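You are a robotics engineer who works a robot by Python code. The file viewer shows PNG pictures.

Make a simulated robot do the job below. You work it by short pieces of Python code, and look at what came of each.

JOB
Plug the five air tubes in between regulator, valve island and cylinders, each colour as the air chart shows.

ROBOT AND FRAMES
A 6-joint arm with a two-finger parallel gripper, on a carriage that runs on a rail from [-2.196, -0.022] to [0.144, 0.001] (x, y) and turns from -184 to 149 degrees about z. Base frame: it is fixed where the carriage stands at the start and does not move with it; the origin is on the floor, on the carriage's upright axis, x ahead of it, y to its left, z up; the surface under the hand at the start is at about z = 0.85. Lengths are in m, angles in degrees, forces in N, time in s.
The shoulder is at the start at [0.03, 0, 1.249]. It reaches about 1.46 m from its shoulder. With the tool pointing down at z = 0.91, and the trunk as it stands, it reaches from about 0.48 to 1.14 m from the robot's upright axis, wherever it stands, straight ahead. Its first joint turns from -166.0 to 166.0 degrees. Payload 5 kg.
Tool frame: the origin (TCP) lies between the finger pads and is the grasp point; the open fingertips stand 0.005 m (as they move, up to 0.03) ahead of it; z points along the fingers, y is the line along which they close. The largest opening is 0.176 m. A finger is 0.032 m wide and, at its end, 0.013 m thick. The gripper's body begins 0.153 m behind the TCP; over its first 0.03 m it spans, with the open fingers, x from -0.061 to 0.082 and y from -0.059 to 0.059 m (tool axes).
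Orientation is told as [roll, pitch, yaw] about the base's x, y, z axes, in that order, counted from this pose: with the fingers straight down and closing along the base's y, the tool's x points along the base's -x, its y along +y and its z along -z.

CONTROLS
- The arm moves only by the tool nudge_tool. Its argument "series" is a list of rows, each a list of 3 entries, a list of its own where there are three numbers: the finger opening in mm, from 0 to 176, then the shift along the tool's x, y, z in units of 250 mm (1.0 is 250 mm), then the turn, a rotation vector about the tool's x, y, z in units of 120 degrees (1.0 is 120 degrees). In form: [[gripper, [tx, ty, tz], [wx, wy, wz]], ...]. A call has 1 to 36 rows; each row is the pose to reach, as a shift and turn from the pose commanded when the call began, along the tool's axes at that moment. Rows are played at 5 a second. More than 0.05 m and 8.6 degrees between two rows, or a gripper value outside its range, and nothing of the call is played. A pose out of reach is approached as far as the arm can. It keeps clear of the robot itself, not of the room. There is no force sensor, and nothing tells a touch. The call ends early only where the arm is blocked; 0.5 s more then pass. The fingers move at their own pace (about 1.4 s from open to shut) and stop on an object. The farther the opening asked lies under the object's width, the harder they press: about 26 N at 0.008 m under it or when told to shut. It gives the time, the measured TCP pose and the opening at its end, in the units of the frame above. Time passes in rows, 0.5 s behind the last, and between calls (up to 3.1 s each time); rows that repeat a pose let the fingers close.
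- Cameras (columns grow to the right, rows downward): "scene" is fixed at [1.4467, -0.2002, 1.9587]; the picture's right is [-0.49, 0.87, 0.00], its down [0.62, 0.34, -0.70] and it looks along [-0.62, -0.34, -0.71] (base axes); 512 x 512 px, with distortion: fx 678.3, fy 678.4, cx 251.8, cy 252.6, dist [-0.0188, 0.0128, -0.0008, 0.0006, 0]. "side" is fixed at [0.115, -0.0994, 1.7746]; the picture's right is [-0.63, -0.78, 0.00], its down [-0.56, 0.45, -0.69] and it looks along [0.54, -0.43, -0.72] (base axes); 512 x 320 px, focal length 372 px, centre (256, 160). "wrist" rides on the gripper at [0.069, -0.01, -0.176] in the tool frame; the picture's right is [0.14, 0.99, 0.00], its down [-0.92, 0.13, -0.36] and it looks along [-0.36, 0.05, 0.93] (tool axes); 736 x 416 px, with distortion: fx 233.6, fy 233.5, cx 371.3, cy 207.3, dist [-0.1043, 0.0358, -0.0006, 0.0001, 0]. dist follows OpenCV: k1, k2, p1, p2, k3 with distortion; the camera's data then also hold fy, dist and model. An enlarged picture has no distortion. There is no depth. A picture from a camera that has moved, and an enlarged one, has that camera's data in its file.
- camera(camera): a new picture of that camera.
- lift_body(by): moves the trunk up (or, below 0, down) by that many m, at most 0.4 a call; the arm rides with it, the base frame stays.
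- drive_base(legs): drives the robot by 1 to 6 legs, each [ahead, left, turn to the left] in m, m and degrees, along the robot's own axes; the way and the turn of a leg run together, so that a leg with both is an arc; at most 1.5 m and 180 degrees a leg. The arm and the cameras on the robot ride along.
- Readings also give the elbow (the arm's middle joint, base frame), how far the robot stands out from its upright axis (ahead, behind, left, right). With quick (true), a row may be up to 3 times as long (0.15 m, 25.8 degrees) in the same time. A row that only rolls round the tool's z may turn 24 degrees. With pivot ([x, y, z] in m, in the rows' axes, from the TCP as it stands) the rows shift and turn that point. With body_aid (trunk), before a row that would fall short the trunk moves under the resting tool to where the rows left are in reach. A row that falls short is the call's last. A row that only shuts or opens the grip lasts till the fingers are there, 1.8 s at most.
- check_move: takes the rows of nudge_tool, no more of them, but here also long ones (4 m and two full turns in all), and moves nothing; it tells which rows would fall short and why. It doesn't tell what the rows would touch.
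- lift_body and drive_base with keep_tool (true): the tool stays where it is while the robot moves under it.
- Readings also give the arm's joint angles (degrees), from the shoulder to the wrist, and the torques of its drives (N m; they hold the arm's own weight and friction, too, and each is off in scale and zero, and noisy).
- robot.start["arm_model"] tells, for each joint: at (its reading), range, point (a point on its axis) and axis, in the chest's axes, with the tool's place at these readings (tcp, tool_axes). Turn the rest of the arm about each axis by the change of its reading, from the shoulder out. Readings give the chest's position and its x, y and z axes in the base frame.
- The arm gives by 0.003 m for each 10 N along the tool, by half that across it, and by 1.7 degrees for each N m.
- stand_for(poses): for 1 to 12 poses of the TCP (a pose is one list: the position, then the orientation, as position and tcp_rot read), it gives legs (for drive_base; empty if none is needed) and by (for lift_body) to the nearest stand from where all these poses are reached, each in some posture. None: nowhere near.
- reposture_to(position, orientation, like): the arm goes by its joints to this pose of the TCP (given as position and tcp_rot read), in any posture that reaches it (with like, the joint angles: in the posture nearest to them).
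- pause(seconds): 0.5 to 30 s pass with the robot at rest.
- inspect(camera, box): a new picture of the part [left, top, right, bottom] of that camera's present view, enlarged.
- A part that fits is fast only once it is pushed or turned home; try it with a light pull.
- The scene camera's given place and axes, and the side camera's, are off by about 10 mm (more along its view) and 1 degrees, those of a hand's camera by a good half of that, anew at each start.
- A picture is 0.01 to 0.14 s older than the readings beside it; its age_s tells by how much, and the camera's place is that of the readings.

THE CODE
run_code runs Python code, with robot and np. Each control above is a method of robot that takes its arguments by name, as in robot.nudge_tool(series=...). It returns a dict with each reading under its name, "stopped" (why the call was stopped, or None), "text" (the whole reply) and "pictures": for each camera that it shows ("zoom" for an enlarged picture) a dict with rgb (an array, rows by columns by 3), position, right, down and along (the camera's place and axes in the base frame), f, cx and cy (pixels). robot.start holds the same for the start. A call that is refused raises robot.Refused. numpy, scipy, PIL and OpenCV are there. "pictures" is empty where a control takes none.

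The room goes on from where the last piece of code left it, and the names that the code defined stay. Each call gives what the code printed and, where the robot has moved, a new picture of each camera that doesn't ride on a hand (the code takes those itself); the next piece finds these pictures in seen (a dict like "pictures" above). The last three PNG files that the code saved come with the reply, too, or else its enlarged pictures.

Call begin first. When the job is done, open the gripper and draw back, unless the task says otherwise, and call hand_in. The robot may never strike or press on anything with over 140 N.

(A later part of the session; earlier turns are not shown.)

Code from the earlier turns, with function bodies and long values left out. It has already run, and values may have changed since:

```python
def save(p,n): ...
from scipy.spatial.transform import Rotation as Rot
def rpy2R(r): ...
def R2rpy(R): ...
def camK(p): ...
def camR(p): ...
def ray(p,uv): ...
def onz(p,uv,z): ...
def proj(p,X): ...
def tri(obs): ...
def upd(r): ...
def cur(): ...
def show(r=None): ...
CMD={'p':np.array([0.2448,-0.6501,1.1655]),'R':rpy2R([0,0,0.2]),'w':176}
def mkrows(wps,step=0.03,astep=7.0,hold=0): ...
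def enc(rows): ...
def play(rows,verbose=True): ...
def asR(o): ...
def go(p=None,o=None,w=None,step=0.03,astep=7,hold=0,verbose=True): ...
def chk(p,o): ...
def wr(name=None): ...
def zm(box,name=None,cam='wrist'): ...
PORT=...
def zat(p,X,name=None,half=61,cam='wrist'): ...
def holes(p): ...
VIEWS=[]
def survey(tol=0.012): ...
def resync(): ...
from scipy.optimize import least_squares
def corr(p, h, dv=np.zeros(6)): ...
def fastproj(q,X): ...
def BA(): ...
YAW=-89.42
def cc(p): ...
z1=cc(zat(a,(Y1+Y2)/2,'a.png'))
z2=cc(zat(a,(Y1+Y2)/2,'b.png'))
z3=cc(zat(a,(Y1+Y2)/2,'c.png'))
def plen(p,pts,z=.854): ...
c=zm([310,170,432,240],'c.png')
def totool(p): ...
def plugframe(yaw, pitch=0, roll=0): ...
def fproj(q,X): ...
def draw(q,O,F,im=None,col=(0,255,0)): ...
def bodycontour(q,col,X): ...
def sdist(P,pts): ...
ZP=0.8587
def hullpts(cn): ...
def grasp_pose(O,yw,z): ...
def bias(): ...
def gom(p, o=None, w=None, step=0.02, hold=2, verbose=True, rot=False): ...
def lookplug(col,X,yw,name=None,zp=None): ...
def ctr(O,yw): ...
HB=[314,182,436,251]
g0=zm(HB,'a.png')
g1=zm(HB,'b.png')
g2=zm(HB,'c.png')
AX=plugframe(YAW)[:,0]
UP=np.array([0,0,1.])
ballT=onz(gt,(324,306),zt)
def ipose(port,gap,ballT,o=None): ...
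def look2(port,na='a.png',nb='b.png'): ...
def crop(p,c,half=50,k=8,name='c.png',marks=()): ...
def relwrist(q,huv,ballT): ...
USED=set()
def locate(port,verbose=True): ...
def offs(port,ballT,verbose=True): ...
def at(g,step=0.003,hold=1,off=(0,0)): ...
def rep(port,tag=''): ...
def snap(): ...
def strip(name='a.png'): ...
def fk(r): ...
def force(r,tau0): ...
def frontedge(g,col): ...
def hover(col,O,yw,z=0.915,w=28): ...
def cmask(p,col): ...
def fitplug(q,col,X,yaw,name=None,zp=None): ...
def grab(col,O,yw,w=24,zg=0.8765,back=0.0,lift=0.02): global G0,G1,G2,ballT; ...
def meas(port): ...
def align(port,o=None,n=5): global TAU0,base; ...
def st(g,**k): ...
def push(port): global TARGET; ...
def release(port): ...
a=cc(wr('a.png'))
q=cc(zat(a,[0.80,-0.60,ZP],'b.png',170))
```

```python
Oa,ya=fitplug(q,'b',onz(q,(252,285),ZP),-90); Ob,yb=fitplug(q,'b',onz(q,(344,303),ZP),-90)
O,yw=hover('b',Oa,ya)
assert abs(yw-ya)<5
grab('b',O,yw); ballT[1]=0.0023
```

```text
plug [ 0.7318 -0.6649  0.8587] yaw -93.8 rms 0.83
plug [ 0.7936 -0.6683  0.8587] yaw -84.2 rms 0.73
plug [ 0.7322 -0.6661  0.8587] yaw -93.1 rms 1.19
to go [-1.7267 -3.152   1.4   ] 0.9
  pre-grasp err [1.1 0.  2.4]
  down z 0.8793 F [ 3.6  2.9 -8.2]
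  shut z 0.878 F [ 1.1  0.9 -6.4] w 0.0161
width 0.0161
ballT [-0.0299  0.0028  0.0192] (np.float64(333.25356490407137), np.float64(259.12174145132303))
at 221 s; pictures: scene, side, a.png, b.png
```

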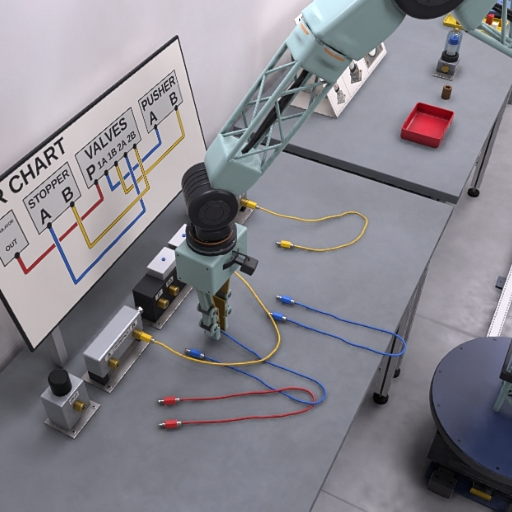

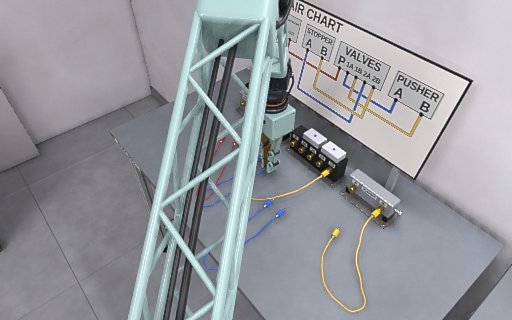

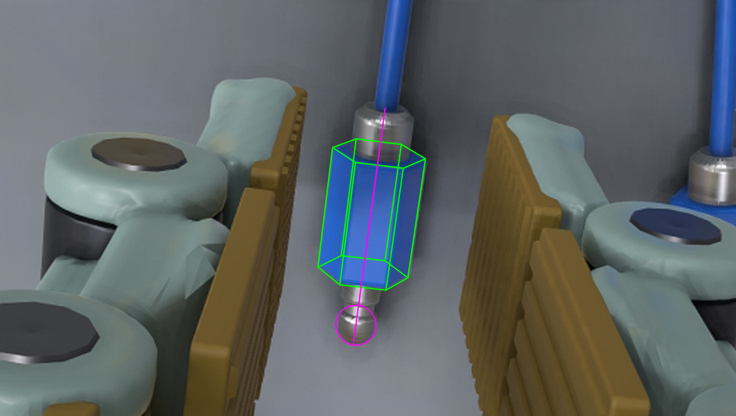

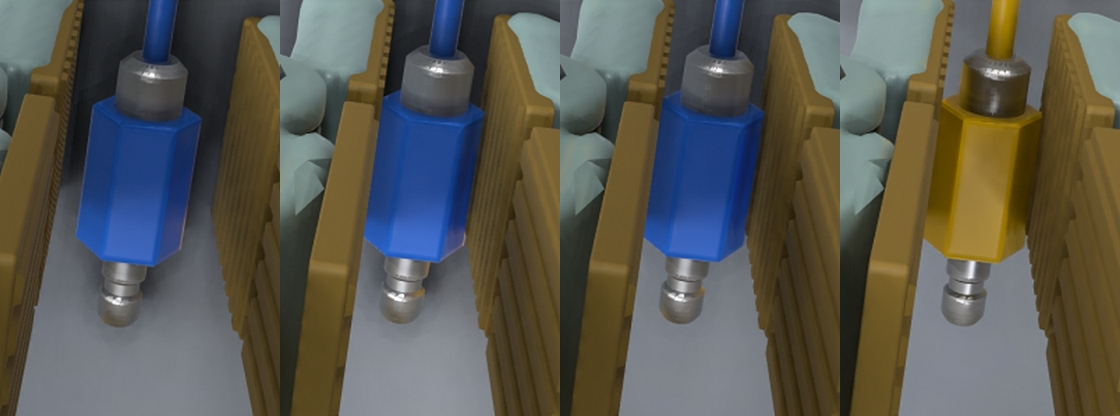

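```python
go([0.71,-0.665,0.922],[0,0,YAW],step=0.015,verbose=False); go([0.65,-0.688,0.923],step=0.02)
align('2A'); q,z=look2('2A')
```

```text
t 223.5 pos [ 0.6488 -0.6896  0.9231] rot [0.0, 0.1, -89.5] w 0.0161 err mm [-1.2 -1.6  0.1] deg [ 0.1   0.   -0.08]
   [ 9.3  0.8 -0. ] ['P', '2A', 'PA'] [-0.2, 0.0, -89.5]
   [ 9.3 -0.8 -0.1] ['P', '2A', 'PA'] [-0.2, 0.0, -89.5]
   [13.3 -1.8  1.5] ['P', '2A', 'PA'] [-0.2, 0.0, -89.5]
   [ 6.7  1.9 -0.7] ['P', '2A', 'PA'] [-0.1, 0.0, -89.5]
   [11.9 -1.1  0.1] ['P', '2A', 'PA'] [-0.2, 0.0, -89.5]
  scatter [1.11 0.88 0.62]
at 230 s; pictures: scene, side, a.png, b.png
```

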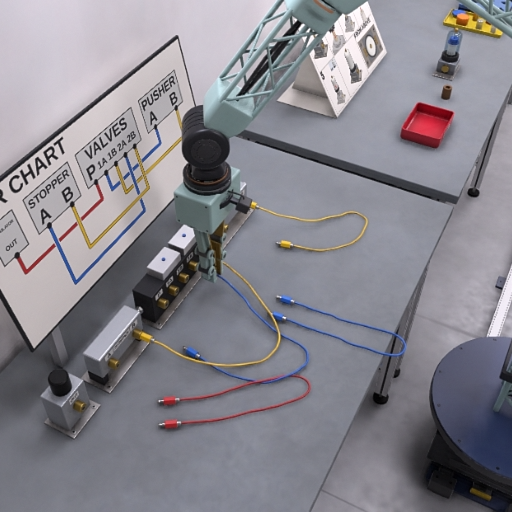

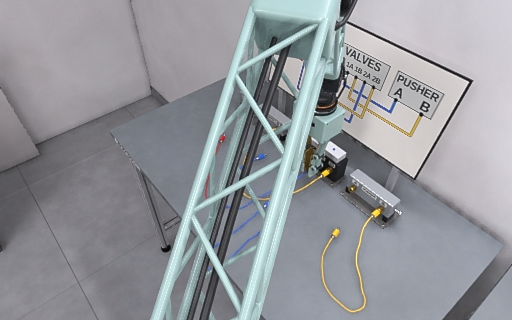

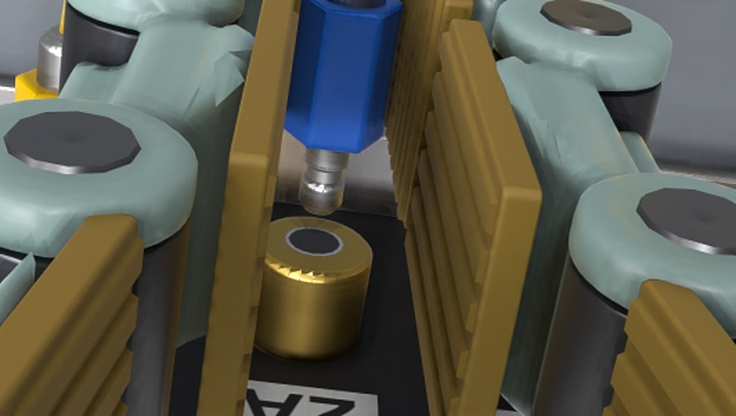

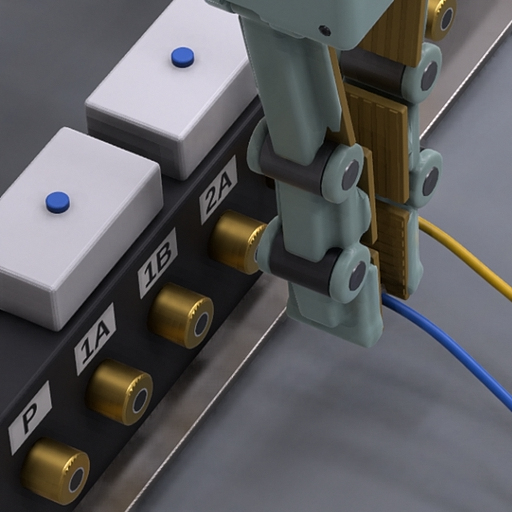

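```python
push('2A')
```

```text
cmd 2.0 gap 0.3 F [-0.1  0.4  0.7] w 0.0161
  cmd -2.0 gap -3.4 F [2.  2.6 0. ] w 0.0161
  cmd -5.0 gap -6.4 F [4.4 3.1 0.9] w 0.0161
  cmd -8.5 gap -10.3 F [ 4.6 -0.3  2.6] w 0.0161
  cmd -12.0 gap -9.0 F [9.5 2.1 1.2] w 0.0161
  cmd -15.5 gap -11.2 F [13.2  0.8  0.7] w 0.0161
  cmd -17.5 gap -16.3 F [9.6 0.3 1.9] w 0.0161
  cmd -19.5 gap -16.6 F [15.4  0.8  1.2] w 0.0161
  cmd -21.5 gap -16.7 F [20.9  0.1 -0.8] w 0.0161
  cmd -23.5 gap -16.4 F [22.9 -0.8 -1.8] w 0.0161
  cmd -15.3 gap -16.3 F [ 5.9 -1.7  1.7] w 0.0161
  cmd -13.8 gap -16.3 F [-1.6 -1.2  2.3] w 0.0161
  cmd -12.3 gap -16.3 F [-5.5 -1.6  3.2] w 0.0161
  cmd -10.8 gap -16.1 F [-6.6 -0.4  2.3] w 0.0161
  cmd -9.3 gap -16.0 F [-9.  -0.9  2.5] w 0.0161
  pull moved it 0.4 mm (reading)
  cmd -15.9 gap -16.0 F [8.8 1.7 0.3] w 0.0161
  cmd -11.9 gap -16.1 F [-2.5 -2.1  4.2] w 0.0161
at 241 s; pictures: scene, side, a.png
```

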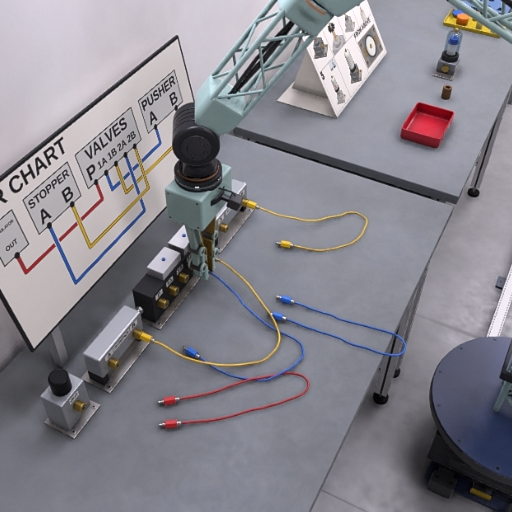

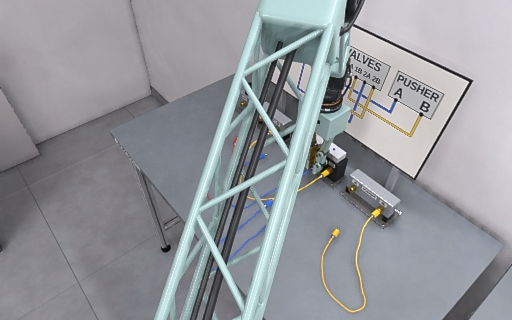

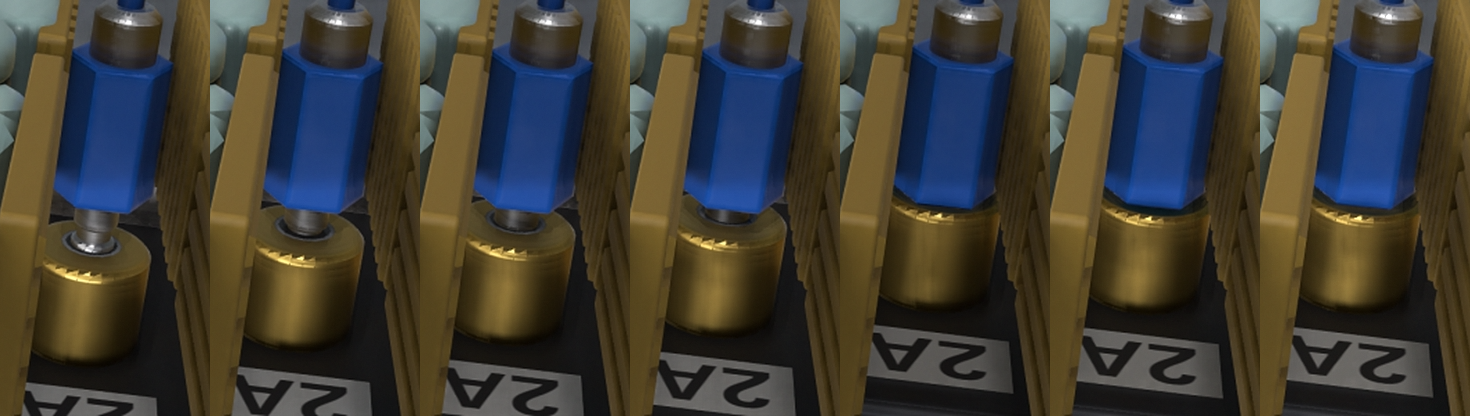

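```python
a=release('2A')
go([0.84,-0.62,0.98],[0,0,-90],w=150,step=0.04,hold=2)
a=cc(wr('a.png')); q=cc(zat(a,[0.80,-0.58,ZP],'b.png',190))
```

```text
t 245.5 pos [ 0.6196 -0.7147  0.98  ] rot [-0.1, 0.0, -89.3] w 0.0709 err mm [-0.1 -1.3 -1. ] deg [0.1  0.1  0.04]
t 247.3 pos [ 0.8444 -0.626   0.9793] rot [-0.1, 0.0, -90.0] w 0.15 err mm [ 4.4 -6.  -0.7] deg [-0.   0.1 -0. ]
at 247 s; pictures: scene, side, c.png, a.png, b.png
```

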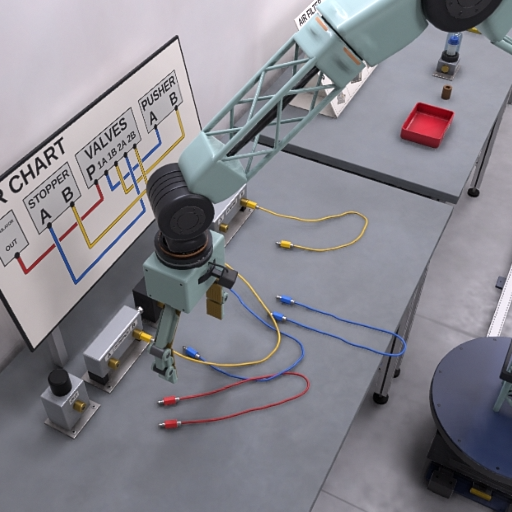

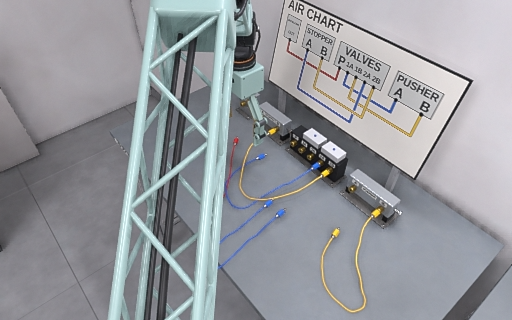

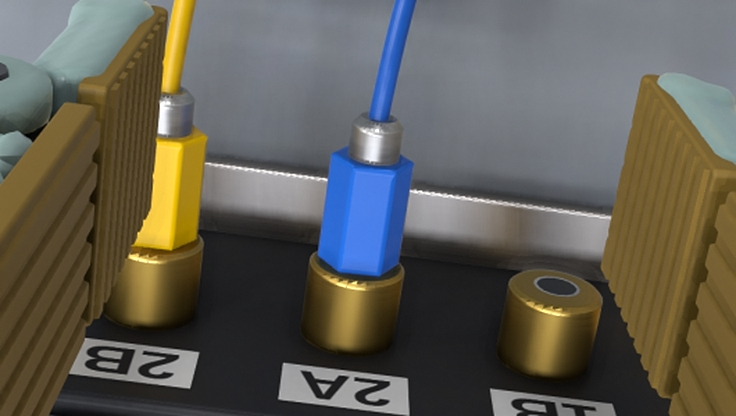

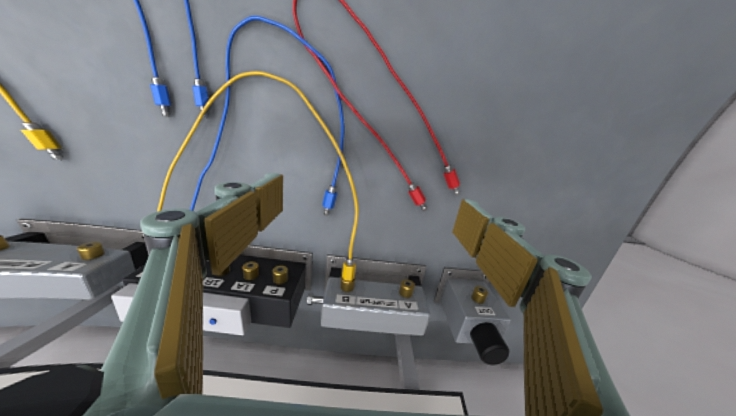

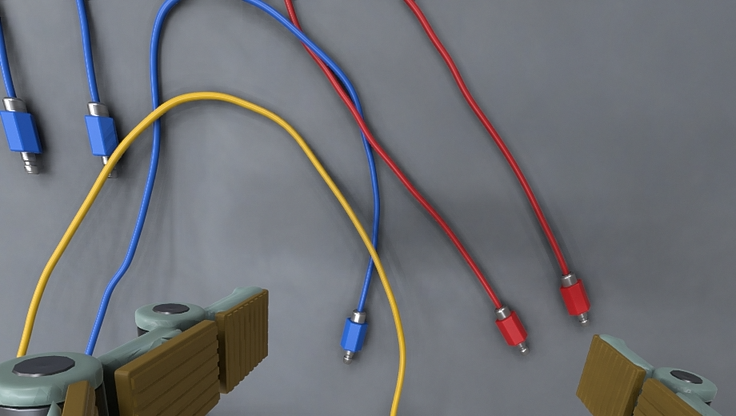

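```python
Ra,yra=fitplug(q,'r',onz(q,(511,328),ZP),-55); Rb,yrb=fitplug(q,'r',onz(q,(575,298),ZP),-60)
O,yw=hover('r',Rb,yrb)
assert abs(yw-yrb)<5
grab('r',O,yw); ballT[1]=0.0023
print(chk(*ipose('OUT',-0.025,ballT,[15,0,YAW])))
```

```text
plug [ 0.9156 -0.6529  0.8587] yaw -50.9 rms 0.45
plug [ 0.9551 -0.6241  0.8587] yaw -55.2 rms 0.49
plug [ 0.9551 -0.6241  0.8587] yaw -55.9 rms 1.01
to go [-1.0092 -3.2134 -1.2   ] -0.5
  pre-grasp err [ 1.8 -1.7 -1.2]
  pre-grasp err [-0.2 -0.6  0.6]
  down z 0.8779 F [ 0.4  2.6 -7.1]
  shut z 0.8774 F [ 1.   0.4 -4.1] w 0.0159
width 0.0159
ballT [-0.0286  0.0028  0.0189] (np.float64(333.6964700987935), np.float64(255.8409622311592))
every row is in reach
at 257 s; pictures: scene, side, a.png, b.png
```

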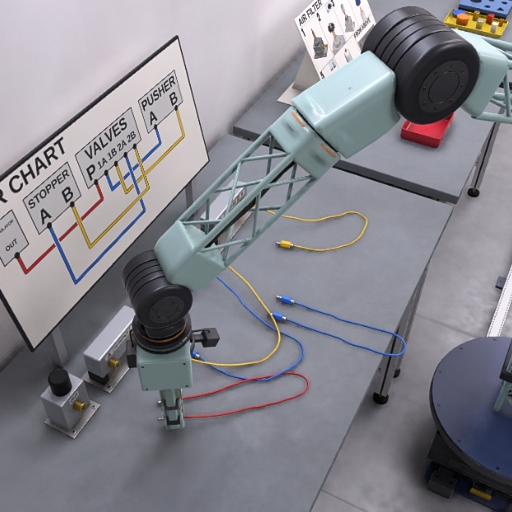

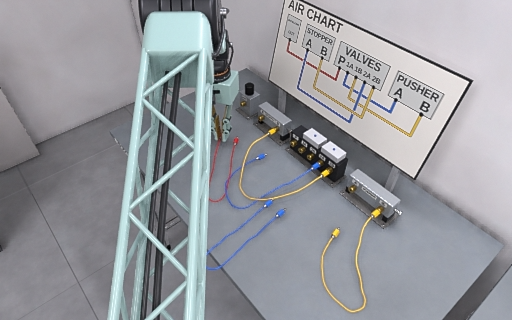

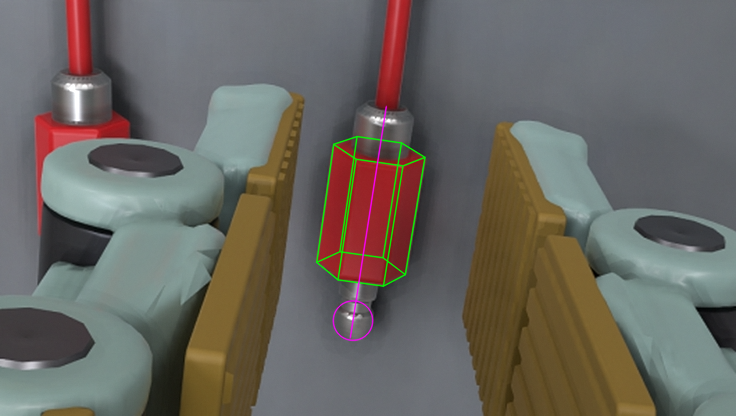

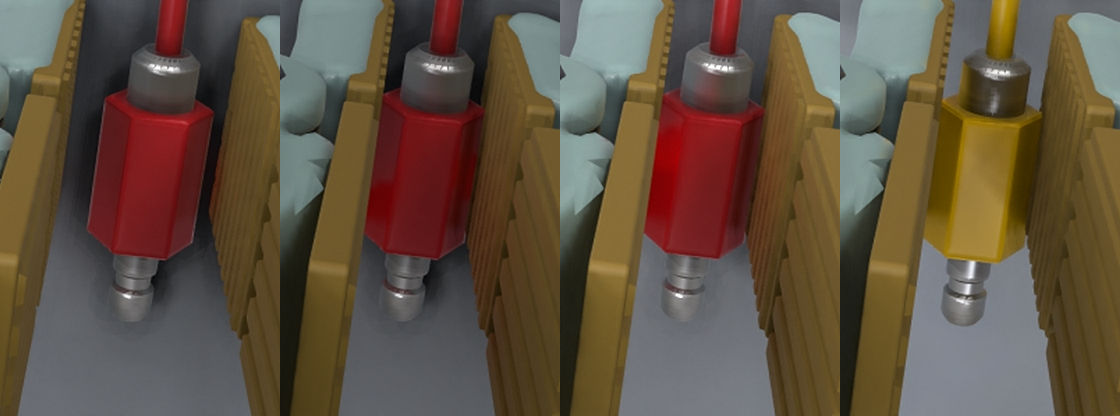

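```python
go(CMD['p']+UP*0.025,step=0.015,verbose=False)
go([1.0,-0.67,0.925],[12,0,-80],step=0.02,astep=5)
align('OUT',[15,0,YAW],n=6); q,z=look2('OUT'); show()
```

```text
t 259.2 pos [ 1.0031 -0.6726  0.9248] rot [12.3, 0.3, -80.4] w 0.0159 err mm [ 3.1 -2.6 -0.2] deg [ 0.35 -0.24 -0.4 ]
   [11.3  0.9  0.2] ['OUT', 'SA'] [14.9, -0.3, -89.1]
   [6.2 0.  1.1] ['OUT', 'SA'] [14.8, -0.2, -89.1]
   [13.6  0.6 -1.6] ['OUT', 'SA'] [14.8, -0.3, -89.1]
   [7.9 1.6 2.4] ['OUT', 'SA'] [14.8, -0.2, -89.1]
   [13.7 -2.3 -0.7] ['OUT', 'SA'] [15.1, -0.4, -89.2]
   [ 8.  -1.1 -1.4] ['OUT', 'SA'] [14.9, -0.4, -89.0]
  scatter [1.11 0.99 1.21]
t 265.4 pos [1.0093, -0.7149, 0.9187] rot [14.9, -0.3, -89.0] w 0.0159 stop None q [43.6, 67.8, 0.0, 54.2, 13.8, 47.9, 37.2]
at 265 s; pictures: scene, side, a.png, b.png
```

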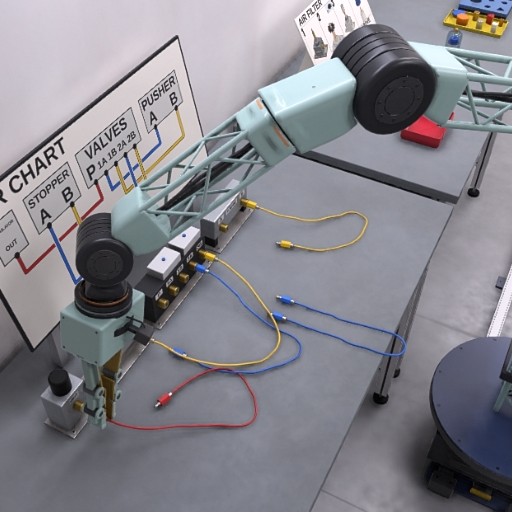

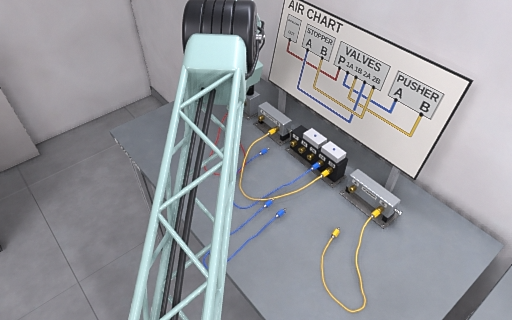

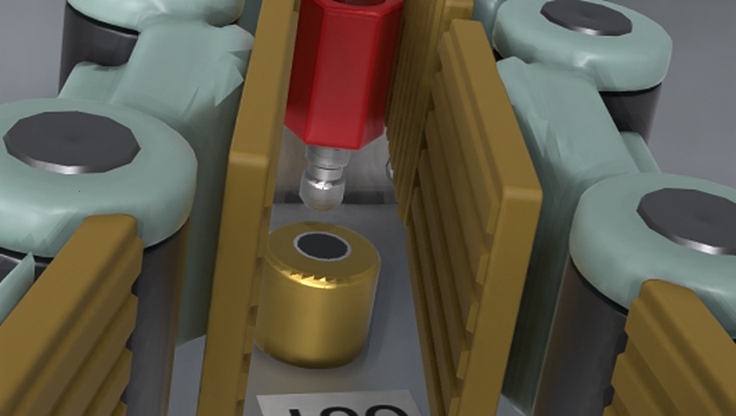

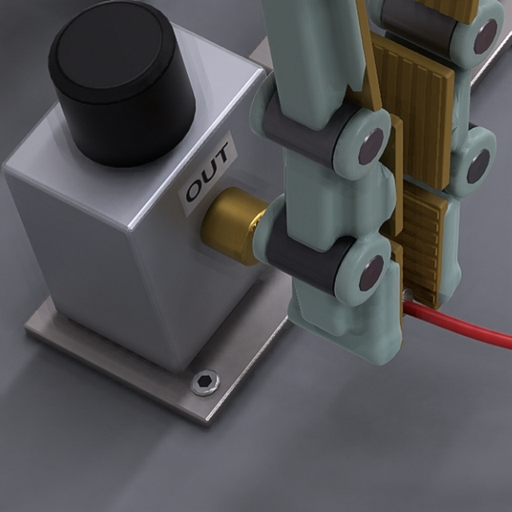

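```python
push('OUT')
```

```text
cmd 2.0 gap 1.6 F [ 0.2  0.9 -1. ] w 0.0159
  cmd -2.0 gap -1.6 F [ 2.1 -1.2 -0.3] w 0.0159
  cmd -5.0 gap -3.8 F [ 2.8 -2.  -0.9] w 0.0159
  cmd -8.5 gap -6.9 F [ 3.9 -2.2 -0.8] w 0.0159
  cmd -12.0 gap -8.8 F [ 8.1 -1.1  1.7] w 0.0159
  cmd -15.5 gap -11.3 F [ 9.9 -4.6  0.7] w 0.0159
  cmd -17.5 gap -13.0 F [ 9.8 -3.1  0.8] w 0.0159
  cmd -19.5 gap -13.1 F [14.4 -1.7  0.6] w 0.0159
  cmd -21.5 gap -13.1 F [19.5 -0.5 -1.9] w 0.0159
  cmd -23.5 gap -15.1 F [22.2  0.7 -1.5] w 0.0159
  cmd -15.5 gap -15.3 F [ 5.9 -3.2 -2.6] w 0.0159
  cmd -14.0 gap -15.2 F [ 1.2 -4.4 -0.5] w 0.0159
  cmd -12.5 gap -16.0 F [-2.2 -2.4 -0.2] w 0.0159
  cmd -11.0 gap -16.0 F [-7.2 -3.9  0.8] w 0.0159
  cmd -9.5 gap -15.1 F [-10.1  -4.2   3.2] w 0.0159
  pull moved it 0.0 mm (reading)
  cmd -16.4 gap -14.9 F [ 5.8 -0.7  0.3] w 0.0159
  cmd -12.4 gap -15.0 F [-3.5 -4.2  1.6] w 0.0159
at 276 s; pictures: scene, side, a.png
```

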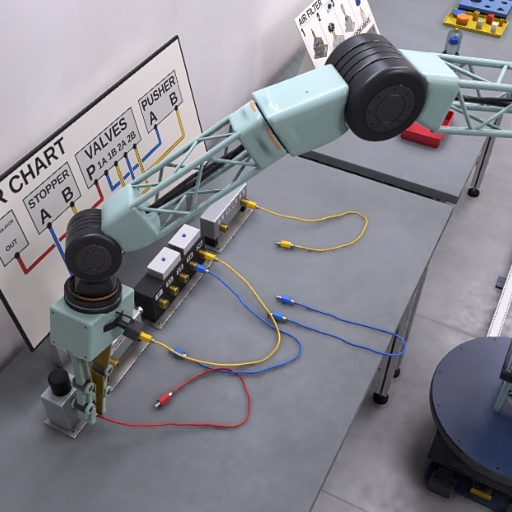

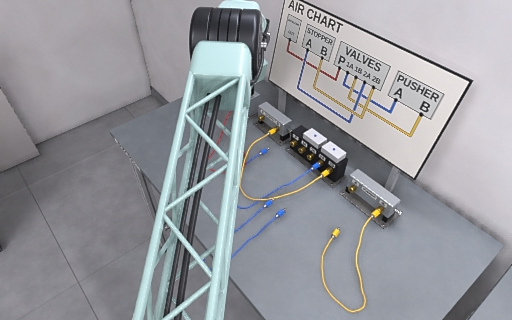

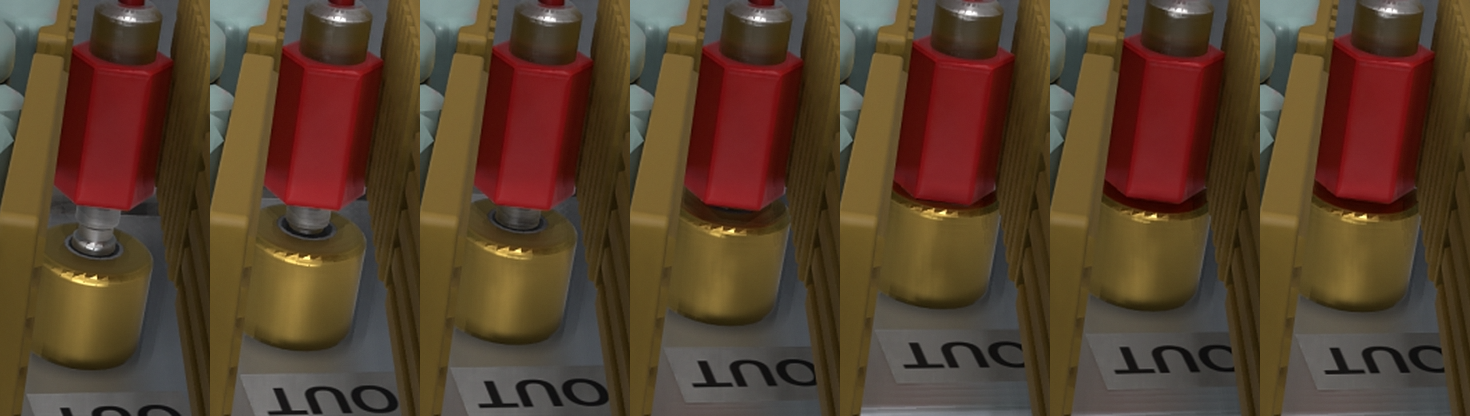

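```python
def release(port):
    go(w=24,hold=3,verbose=False); USED.add(port); up=-CMD['R'][:,2]
    go(CMD['p']+up*0.025-AX*0.002,step=0.007,verbose=False); go(CMD['p']+up*0.035-AX*0.02,step=0.02,verbose=False); go(w=70,hold=2)
    a=cc(wr('b.png')); q=zat(a,PORT[port]-AX*0.01,'c.png'); return a
a=release('OUT')
go([0.87,-0.63,0.98],[0,0,-80],w=150,step=0.03,hold=2)
a=cc(wr('a.png')); q=cc(zat(a,[0.85,-0.62,ZP],'b.png',150))
```

```text
t 280.9 pos [ 0.9921 -0.7122  0.9769] rot [14.9, 0.0, -89.0] w 0.07 err mm [ 0.2 -3.  -1.2] deg [ 0.35 -0.14  0.02]
t 282.5 pos [ 0.8686 -0.6346  0.9827] rot [0.2, 0.2, -80.4] w 0.1499 err mm [-1.4 -4.6  2.7] deg [ 0.23 -0.16 -0.4 ]
at 283 s; pictures: scene, side, c.png, a.png, b.png
```

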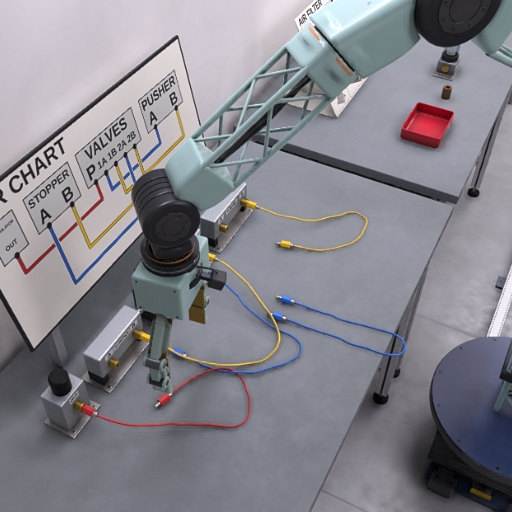

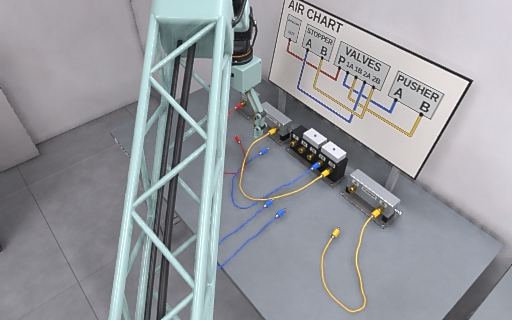

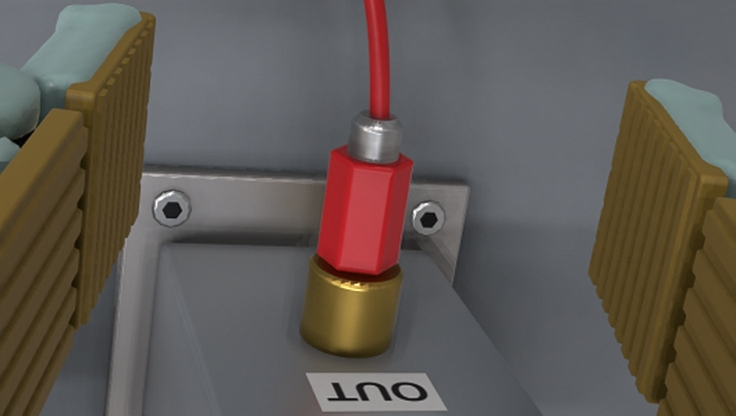

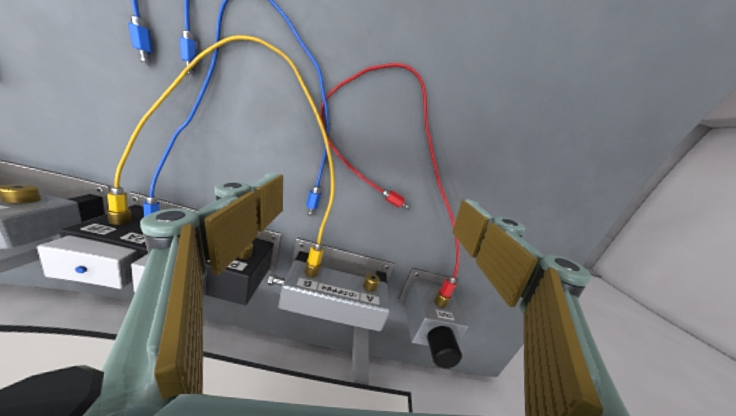

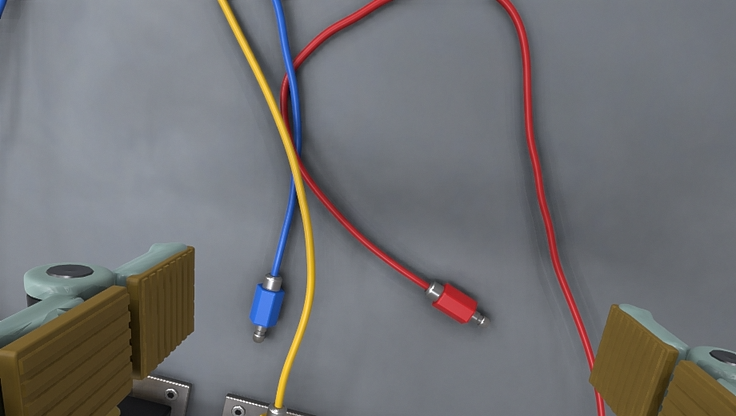

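```python
Ra,yra=fitplug(q,'r',onz(q,(455,302),ZP),-22); Ob,yb=fitplug(q,'b',onz(q,(266,306),ZP),-90)
O,yw=hover('r',Ra,yra)
assert abs(yw-yra)<5
grab('r',O,yw,back=0.001); ballT[1]=0.0023
```

```text
plug [ 0.9213 -0.657   0.8587] yaw -14.2 rms 0.58
plug [ 0.806  -0.6996  0.8587] yaw -90.2 rms 0.84
plug [ 0.9212 -0.6569  0.8587] yaw -15.1 rms 0.97
to go [-0.7493 -0.7498  0.6   ] -0.7
  pre-grasp err [ 0.2  1.8 -0.4]
  pre-grasp err [ 0.3 -1.3  1.7]
  down z 0.878 F [ 1.   1.1 -6.9]
  shut z 0.878 F [ 0.9  0.5 -5. ] w 0.016
width 0.016
ballT [-0.0324  0.0028  0.0192] (np.float64(332.4877320483327), np.float64(264.79457741975784))
at 293 s; pictures: scene, side, a.png, b.png
```

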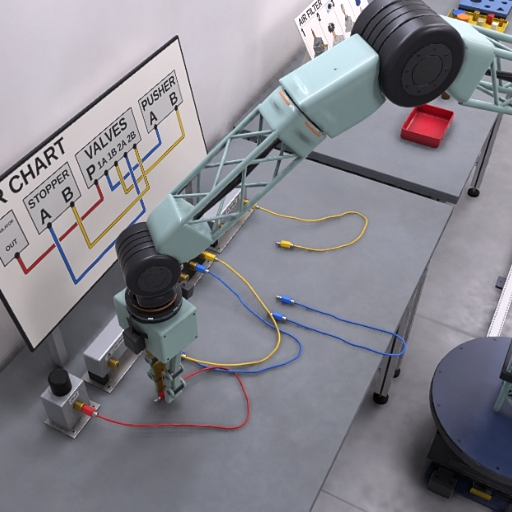

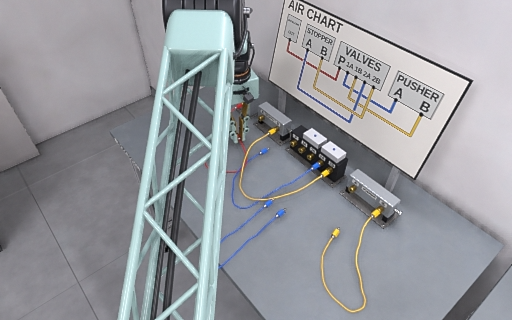

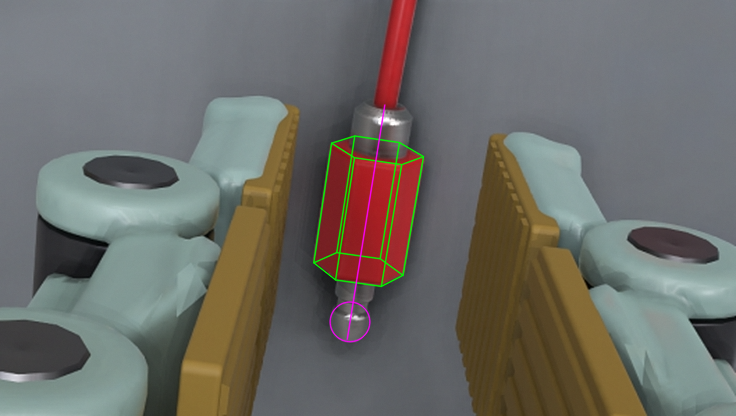

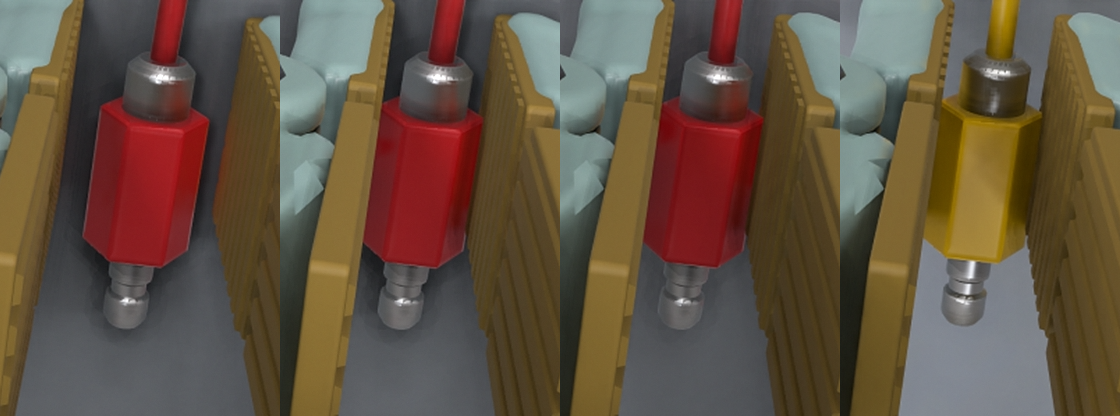

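```python
for g_ in [g0,g1,g2,G0,G1,G2,z1,z2,z3]+[V['a'] for V in VIEWS[:6]]:
    t_=totool(g_); print(np.round(t_['position']*1e3,1),t_['along'])
go(CMD['p']+UP*0.03,step=0.015,verbose=False)
go([0.88,-0.655,0.96],[0,0,-75],step=0.02,astep=6)
go([0.80,-0.66,0.965],[0,0,YAW],step=0.015)
a=wr('a.png'); z=zm([150,260,320,430],'b.png','scene')
```

```text
[  68.2   -7.9 -173.9] [-0.3545  0.0579  0.9333]
[  68.3   -8.  -173.9] [-0.3545  0.0579  0.9333]
[  68.6   -9.1 -173.3] [-0.3542  0.0569  0.9334]
[  68.3   -9.3 -174.5] [-0.3523  0.0569  0.9341]
[  68.8  -10.8 -173. ] [-0.3536  0.0567  0.9337]
[  67.2  -10.5 -173.2] [-0.3545  0.0603  0.9331]
[  66.7  -13.  -170.4] [-0.3469  0.0652  0.9356]
[  66.   -10.7 -168.1] [-0.345   0.0692  0.9361]
[  65.8  -10.7 -170. ] [-0.3463  0.0681  0.9357]
[  68.5  -10.9 -171.7] [-0.3538  0.0577  0.9335]
[  67.5  -10.4 -173. ] [-0.3547  0.0598  0.9331]
[  68.4  -10.4 -172.9] [-0.3565  0.0587  0.9324]
[  68.8  -10.8 -174.5] [-0.3529  0.061   0.9337]
[  65.    -9.8 -174.2] [-0.3524  0.0604  0.9339]
[  69.3  -10.  -172.6] [-0.3548  0.0598  0.933 ]
t 296.1 pos [ 0.882  -0.6583  0.9604] rot [0.3, 0.1, -75.1] w 0.016 err mm [ 2.  -3.3  0.4] deg [ 0.17 -0.26 -0.1 ]
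t 297.8 pos [ 0.8011 -0.6636  0.9639] rot [-0.3, 0.3, -89.8] w 0.016 err mm [ 1.1 -3.6 -1.1] deg [ 0.3   0.3  -0.38]
at 298 s; pictures: scene, side, a.png, b.png
```

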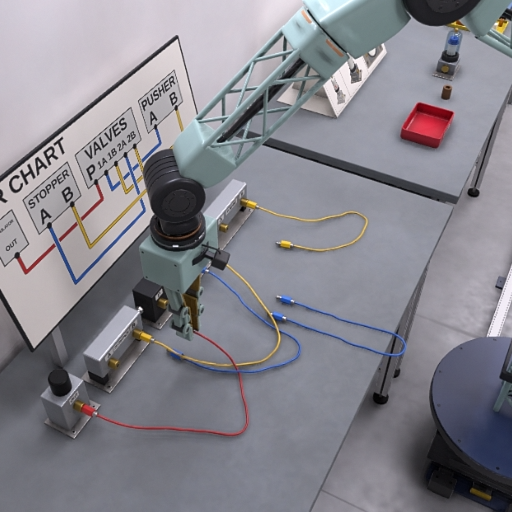

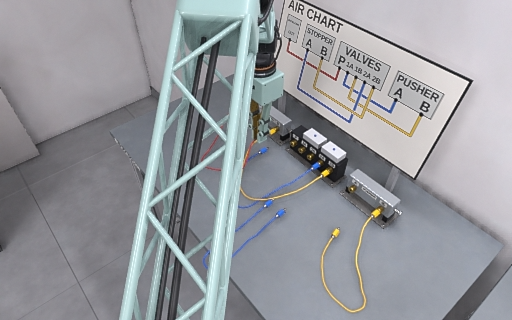

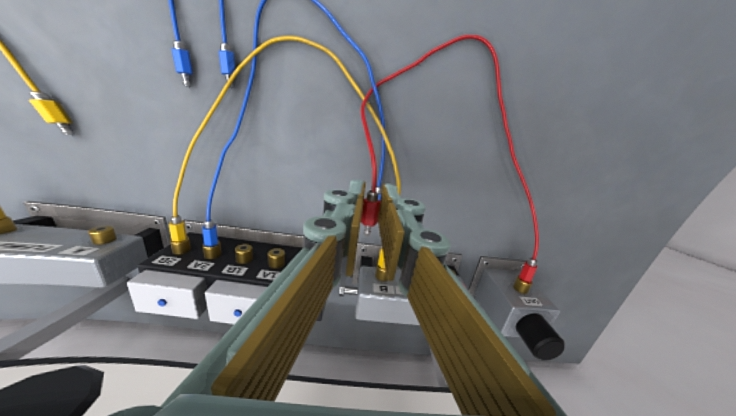

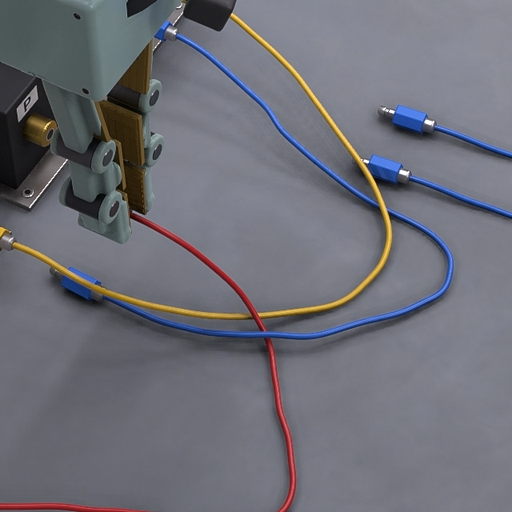

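```python
TT=[totool(g_) for g_ in [g0,g1,g2,G0,G1,G2,c]+[V['a'] for V in VIEWS]]
PCT=np.mean([t['position'] for t in TT],0); RCT=Rot.from_matrix([camR(t) for t in TT]).mean().as_matrix(); print(PCT,RCT[:,2])
def totool(p):
    q=dict(p); q['position']=PCT; q['right'],q['down'],q['along']=RCT.T; return q
print('finger corners',[onz(totool(c),uv,0.0263) for uv in [(339,72),(438,88)]] if c['rgb'].shape[1]==736 else '')
print('ball',onz(totool(g2),(324,306),0.0205),onz(totool(g2),(359,58),0.0205),onz(totool(g2),frontedge(g2,'y'),0.0135))
def locate(port,verbose=True):
    a=cc(wr()); ob=[]; tp,tR=a['tcp']
    # average the two noisy reports of the hand's pose
    R2=camR(a)@RCT.T; tR=Rot.from_matrix([tR,R2]).mean().as_matrix(); tp=0.5*(tp+a['position']-R2@PCT)
    def cam(z,P,R):
        q=dict(z); q['position']=P+R@PCT; q['right'],q['down'],q['along']=(R@RCT).T; return q
    for k,X in PORT.items():
        if k in USED: continue
        u,v=proj(a,X)[0]; d=X-a['position']
        if not(30<u<706 and 25<v<390) or d@a['along']/np.linalg.norm(d)<0.5: continue
        z=zat(a,X); e=fproj(cam(z,tp,tR),X)[0]; s_=z['f']/(d@z['along'])
        hs=[h for h in holes(z) if np.hypot(h[0]-e[0],h[1]-e[1])<0.005*s_ and 0.008<h[2]/s_<0.014]
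        if hs: ob.append((k,z,np.array(hs[0][:2])))
    un=lambda x:(tp+x[:3]*1e-3,Rot.from_rotvec(np.radians(x[3:])).as_matrix()@tR)
    def res(x):
        P,R=un(x); r=[fastproj(cam(z,P,R),PORT[k])-uv for k,z,uv in ob]
        return np.r_[np.ravel(r)/0.5,x[:3]/0.6,x[3:]/0.1]
    s=least_squares(res,np.zeros(6),loss='soft_l1'); P,R=un(s.x)
    return P,R,[o[0] for o in ob]
g=zm(HB); fe=frontedge(g,'r'); X=onz(totool(g),fe,ballT[2]-0.007); print(fe,X)
```

```text
[ 0.0681 -0.0103 -0.1732] [-0.3535  0.0586  0.9336]
finger corners [array([ 0.0155, -0.0057,  0.0263]), array([0.0152, 0.0093, 0.0263])]
ball [-0.0311  0.0023  0.0205] [0.0095 0.0018 0.0205] [-0.0198  0.0021  0.0135]
(np.float64(332.50558328926564), np.float64(264.66234600543976)) [-0.02    0.002   0.0122]
at 298 s; pictures: 1300_zoom.png
```

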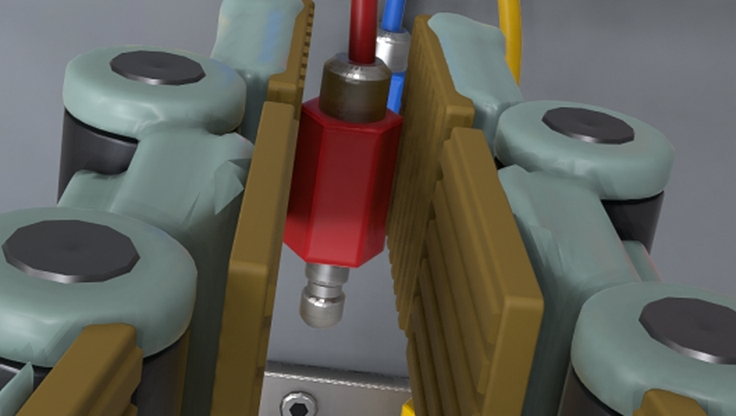

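```python
ballT=np.array([X[0]-0.0113,0.0021,ballT[2]])
go([0.745,-0.675,0.95],step=0.015,verbose=False)
align('P'); q,z=look2('P')
```

```text
[12.2 -0.1  3.7] ['SA', 'P', '1B'] [-0.1, -0.1, -89.1]
   [ 6.8 -0.4 -1. ] ['SA', 'P', '1B'] [-0.1, 0.1, -89.1]
   [13.4  0.5  0.6] ['SA', 'P', '1B'] [-0.1, -0.1, -89.1]
   [ 7.5 -0.   0.3] ['SA', 'P', '1B'] [-0.1, 0.0, -89.1]
   [12.5 -0.  -0.3] ['SA', 'P', '1B'] [-0.1, 0.0, -89.1]
  scatter [0.21 0.58 0.43]
at 305 s; pictures: scene, side, a.png, b.png
```

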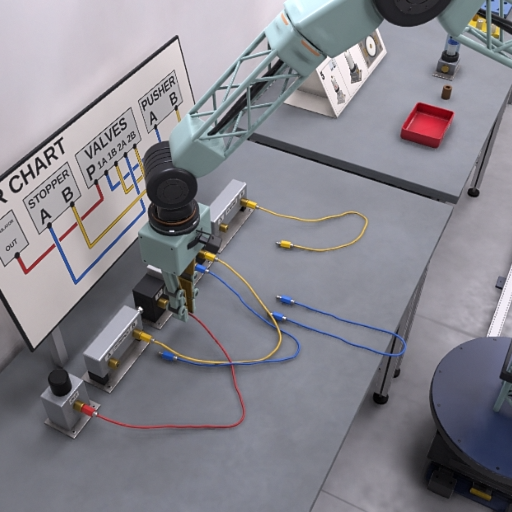

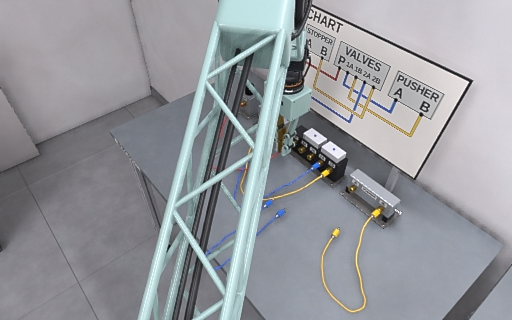

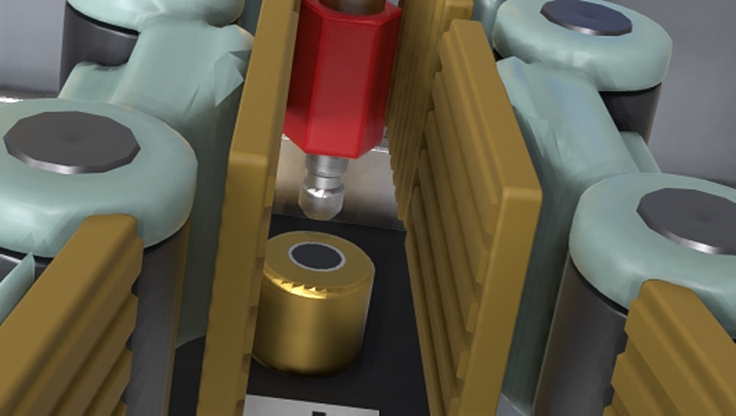

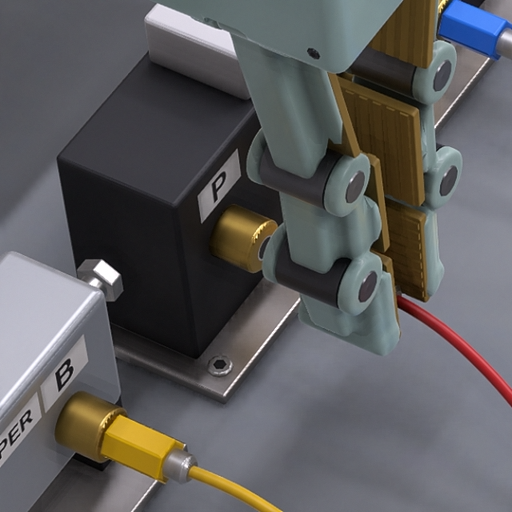

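```python
push('P')
```

```text
cmd 2.0 gap 2.5 F [-0.1  0.1  0.2] w 0.016
  cmd -2.0 gap -2.7 F [-0.8  0.3  1.2] w 0.016
  cmd -5.0 gap -5.5 F [ 1.6 -1.4 -1. ] w 0.016
  cmd -8.5 gap -7.6 F [ 2.9  0.  -0.5] w 0.016
  cmd -12.0 gap -10.4 F [ 8.1  0.2 -2.7] w 0.016
  cmd -15.5 gap -13.3 F [ 9.4 -0.7 -4.1] w 0.016
  cmd -17.5 gap -15.3 F [11.8 -1.6 -1.8] w 0.016
  cmd -19.5 gap -15.5 F [16.   0.6 -2.3] w 0.016
  cmd -21.5 gap -16.0 F [21.2  1.8 -1.8] w 0.016
  cmd -13.8 gap -15.9 F [-5.2  3.1  2.4] w 0.016
  cmd -12.3 gap -15.9 F [-8.2  2.3  1.8] w 0.016
  pull moved it 0.1 mm (reading)
  cmd -18.7 gap -16.0 F [5.7 3.3 3.1] w 0.016
  cmd -14.7 gap -15.9 F [-1.   2.5  1.8] w 0.016
at 314 s; pictures: scene, side, a.png
```

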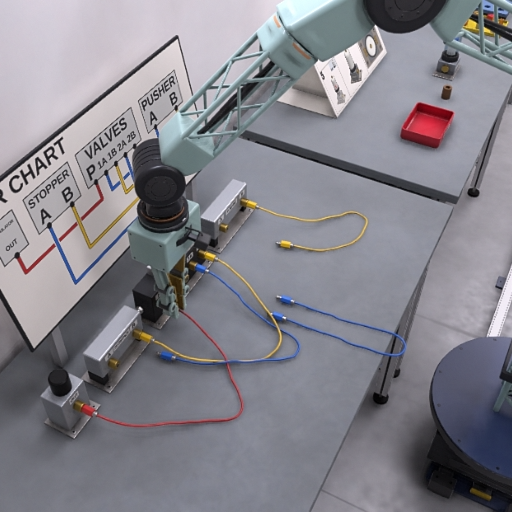

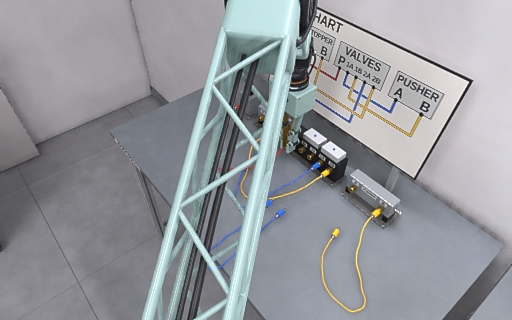

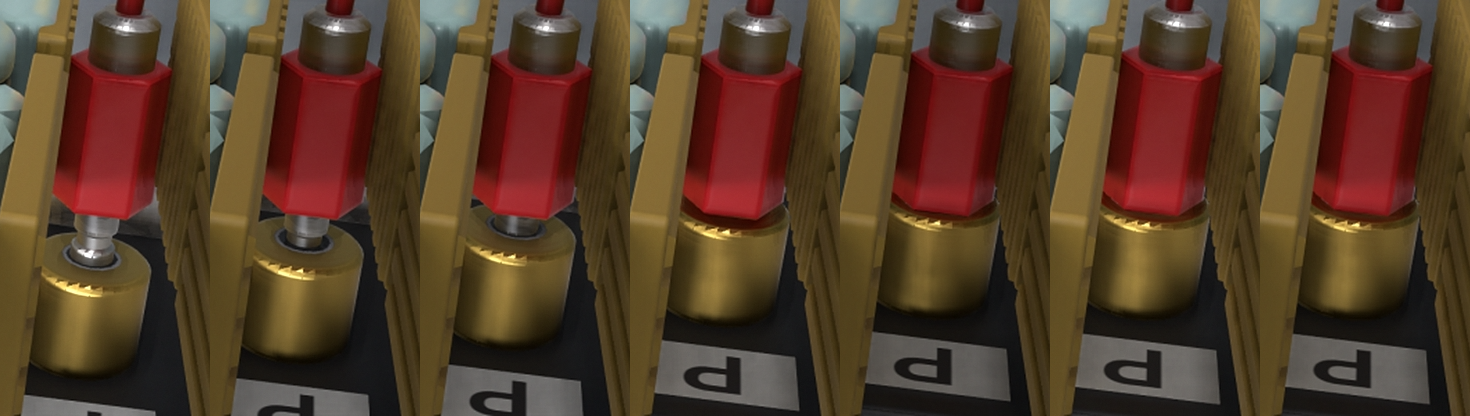

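```python
a=release('P')
go([0.82,-0.68,0.97],[0,0,-90],w=110,step=0.03,hold=2)
a=cc(wr('a.png')); q=cc(zat(a,[0.825,-0.67,ZP],'b.png',110))
```

```text
t 319.9 pos [ 0.7421 -0.7135  0.9823] rot [-0.3, 0.0, -89.4] w 0.0696 err mm [ 2.6 -0.9  1.2] deg [ 0.1   0.1  -0.36]
t 321.1 pos [ 0.8218 -0.6812  0.9718] rot [-0.4, 0.1, -89.9] w 0.1096 err mm [ 1.8 -1.2  1.8] deg [0.1 0.4 0.1]
at 321 s; pictures: scene, side, c.png, a.png, b.png
```

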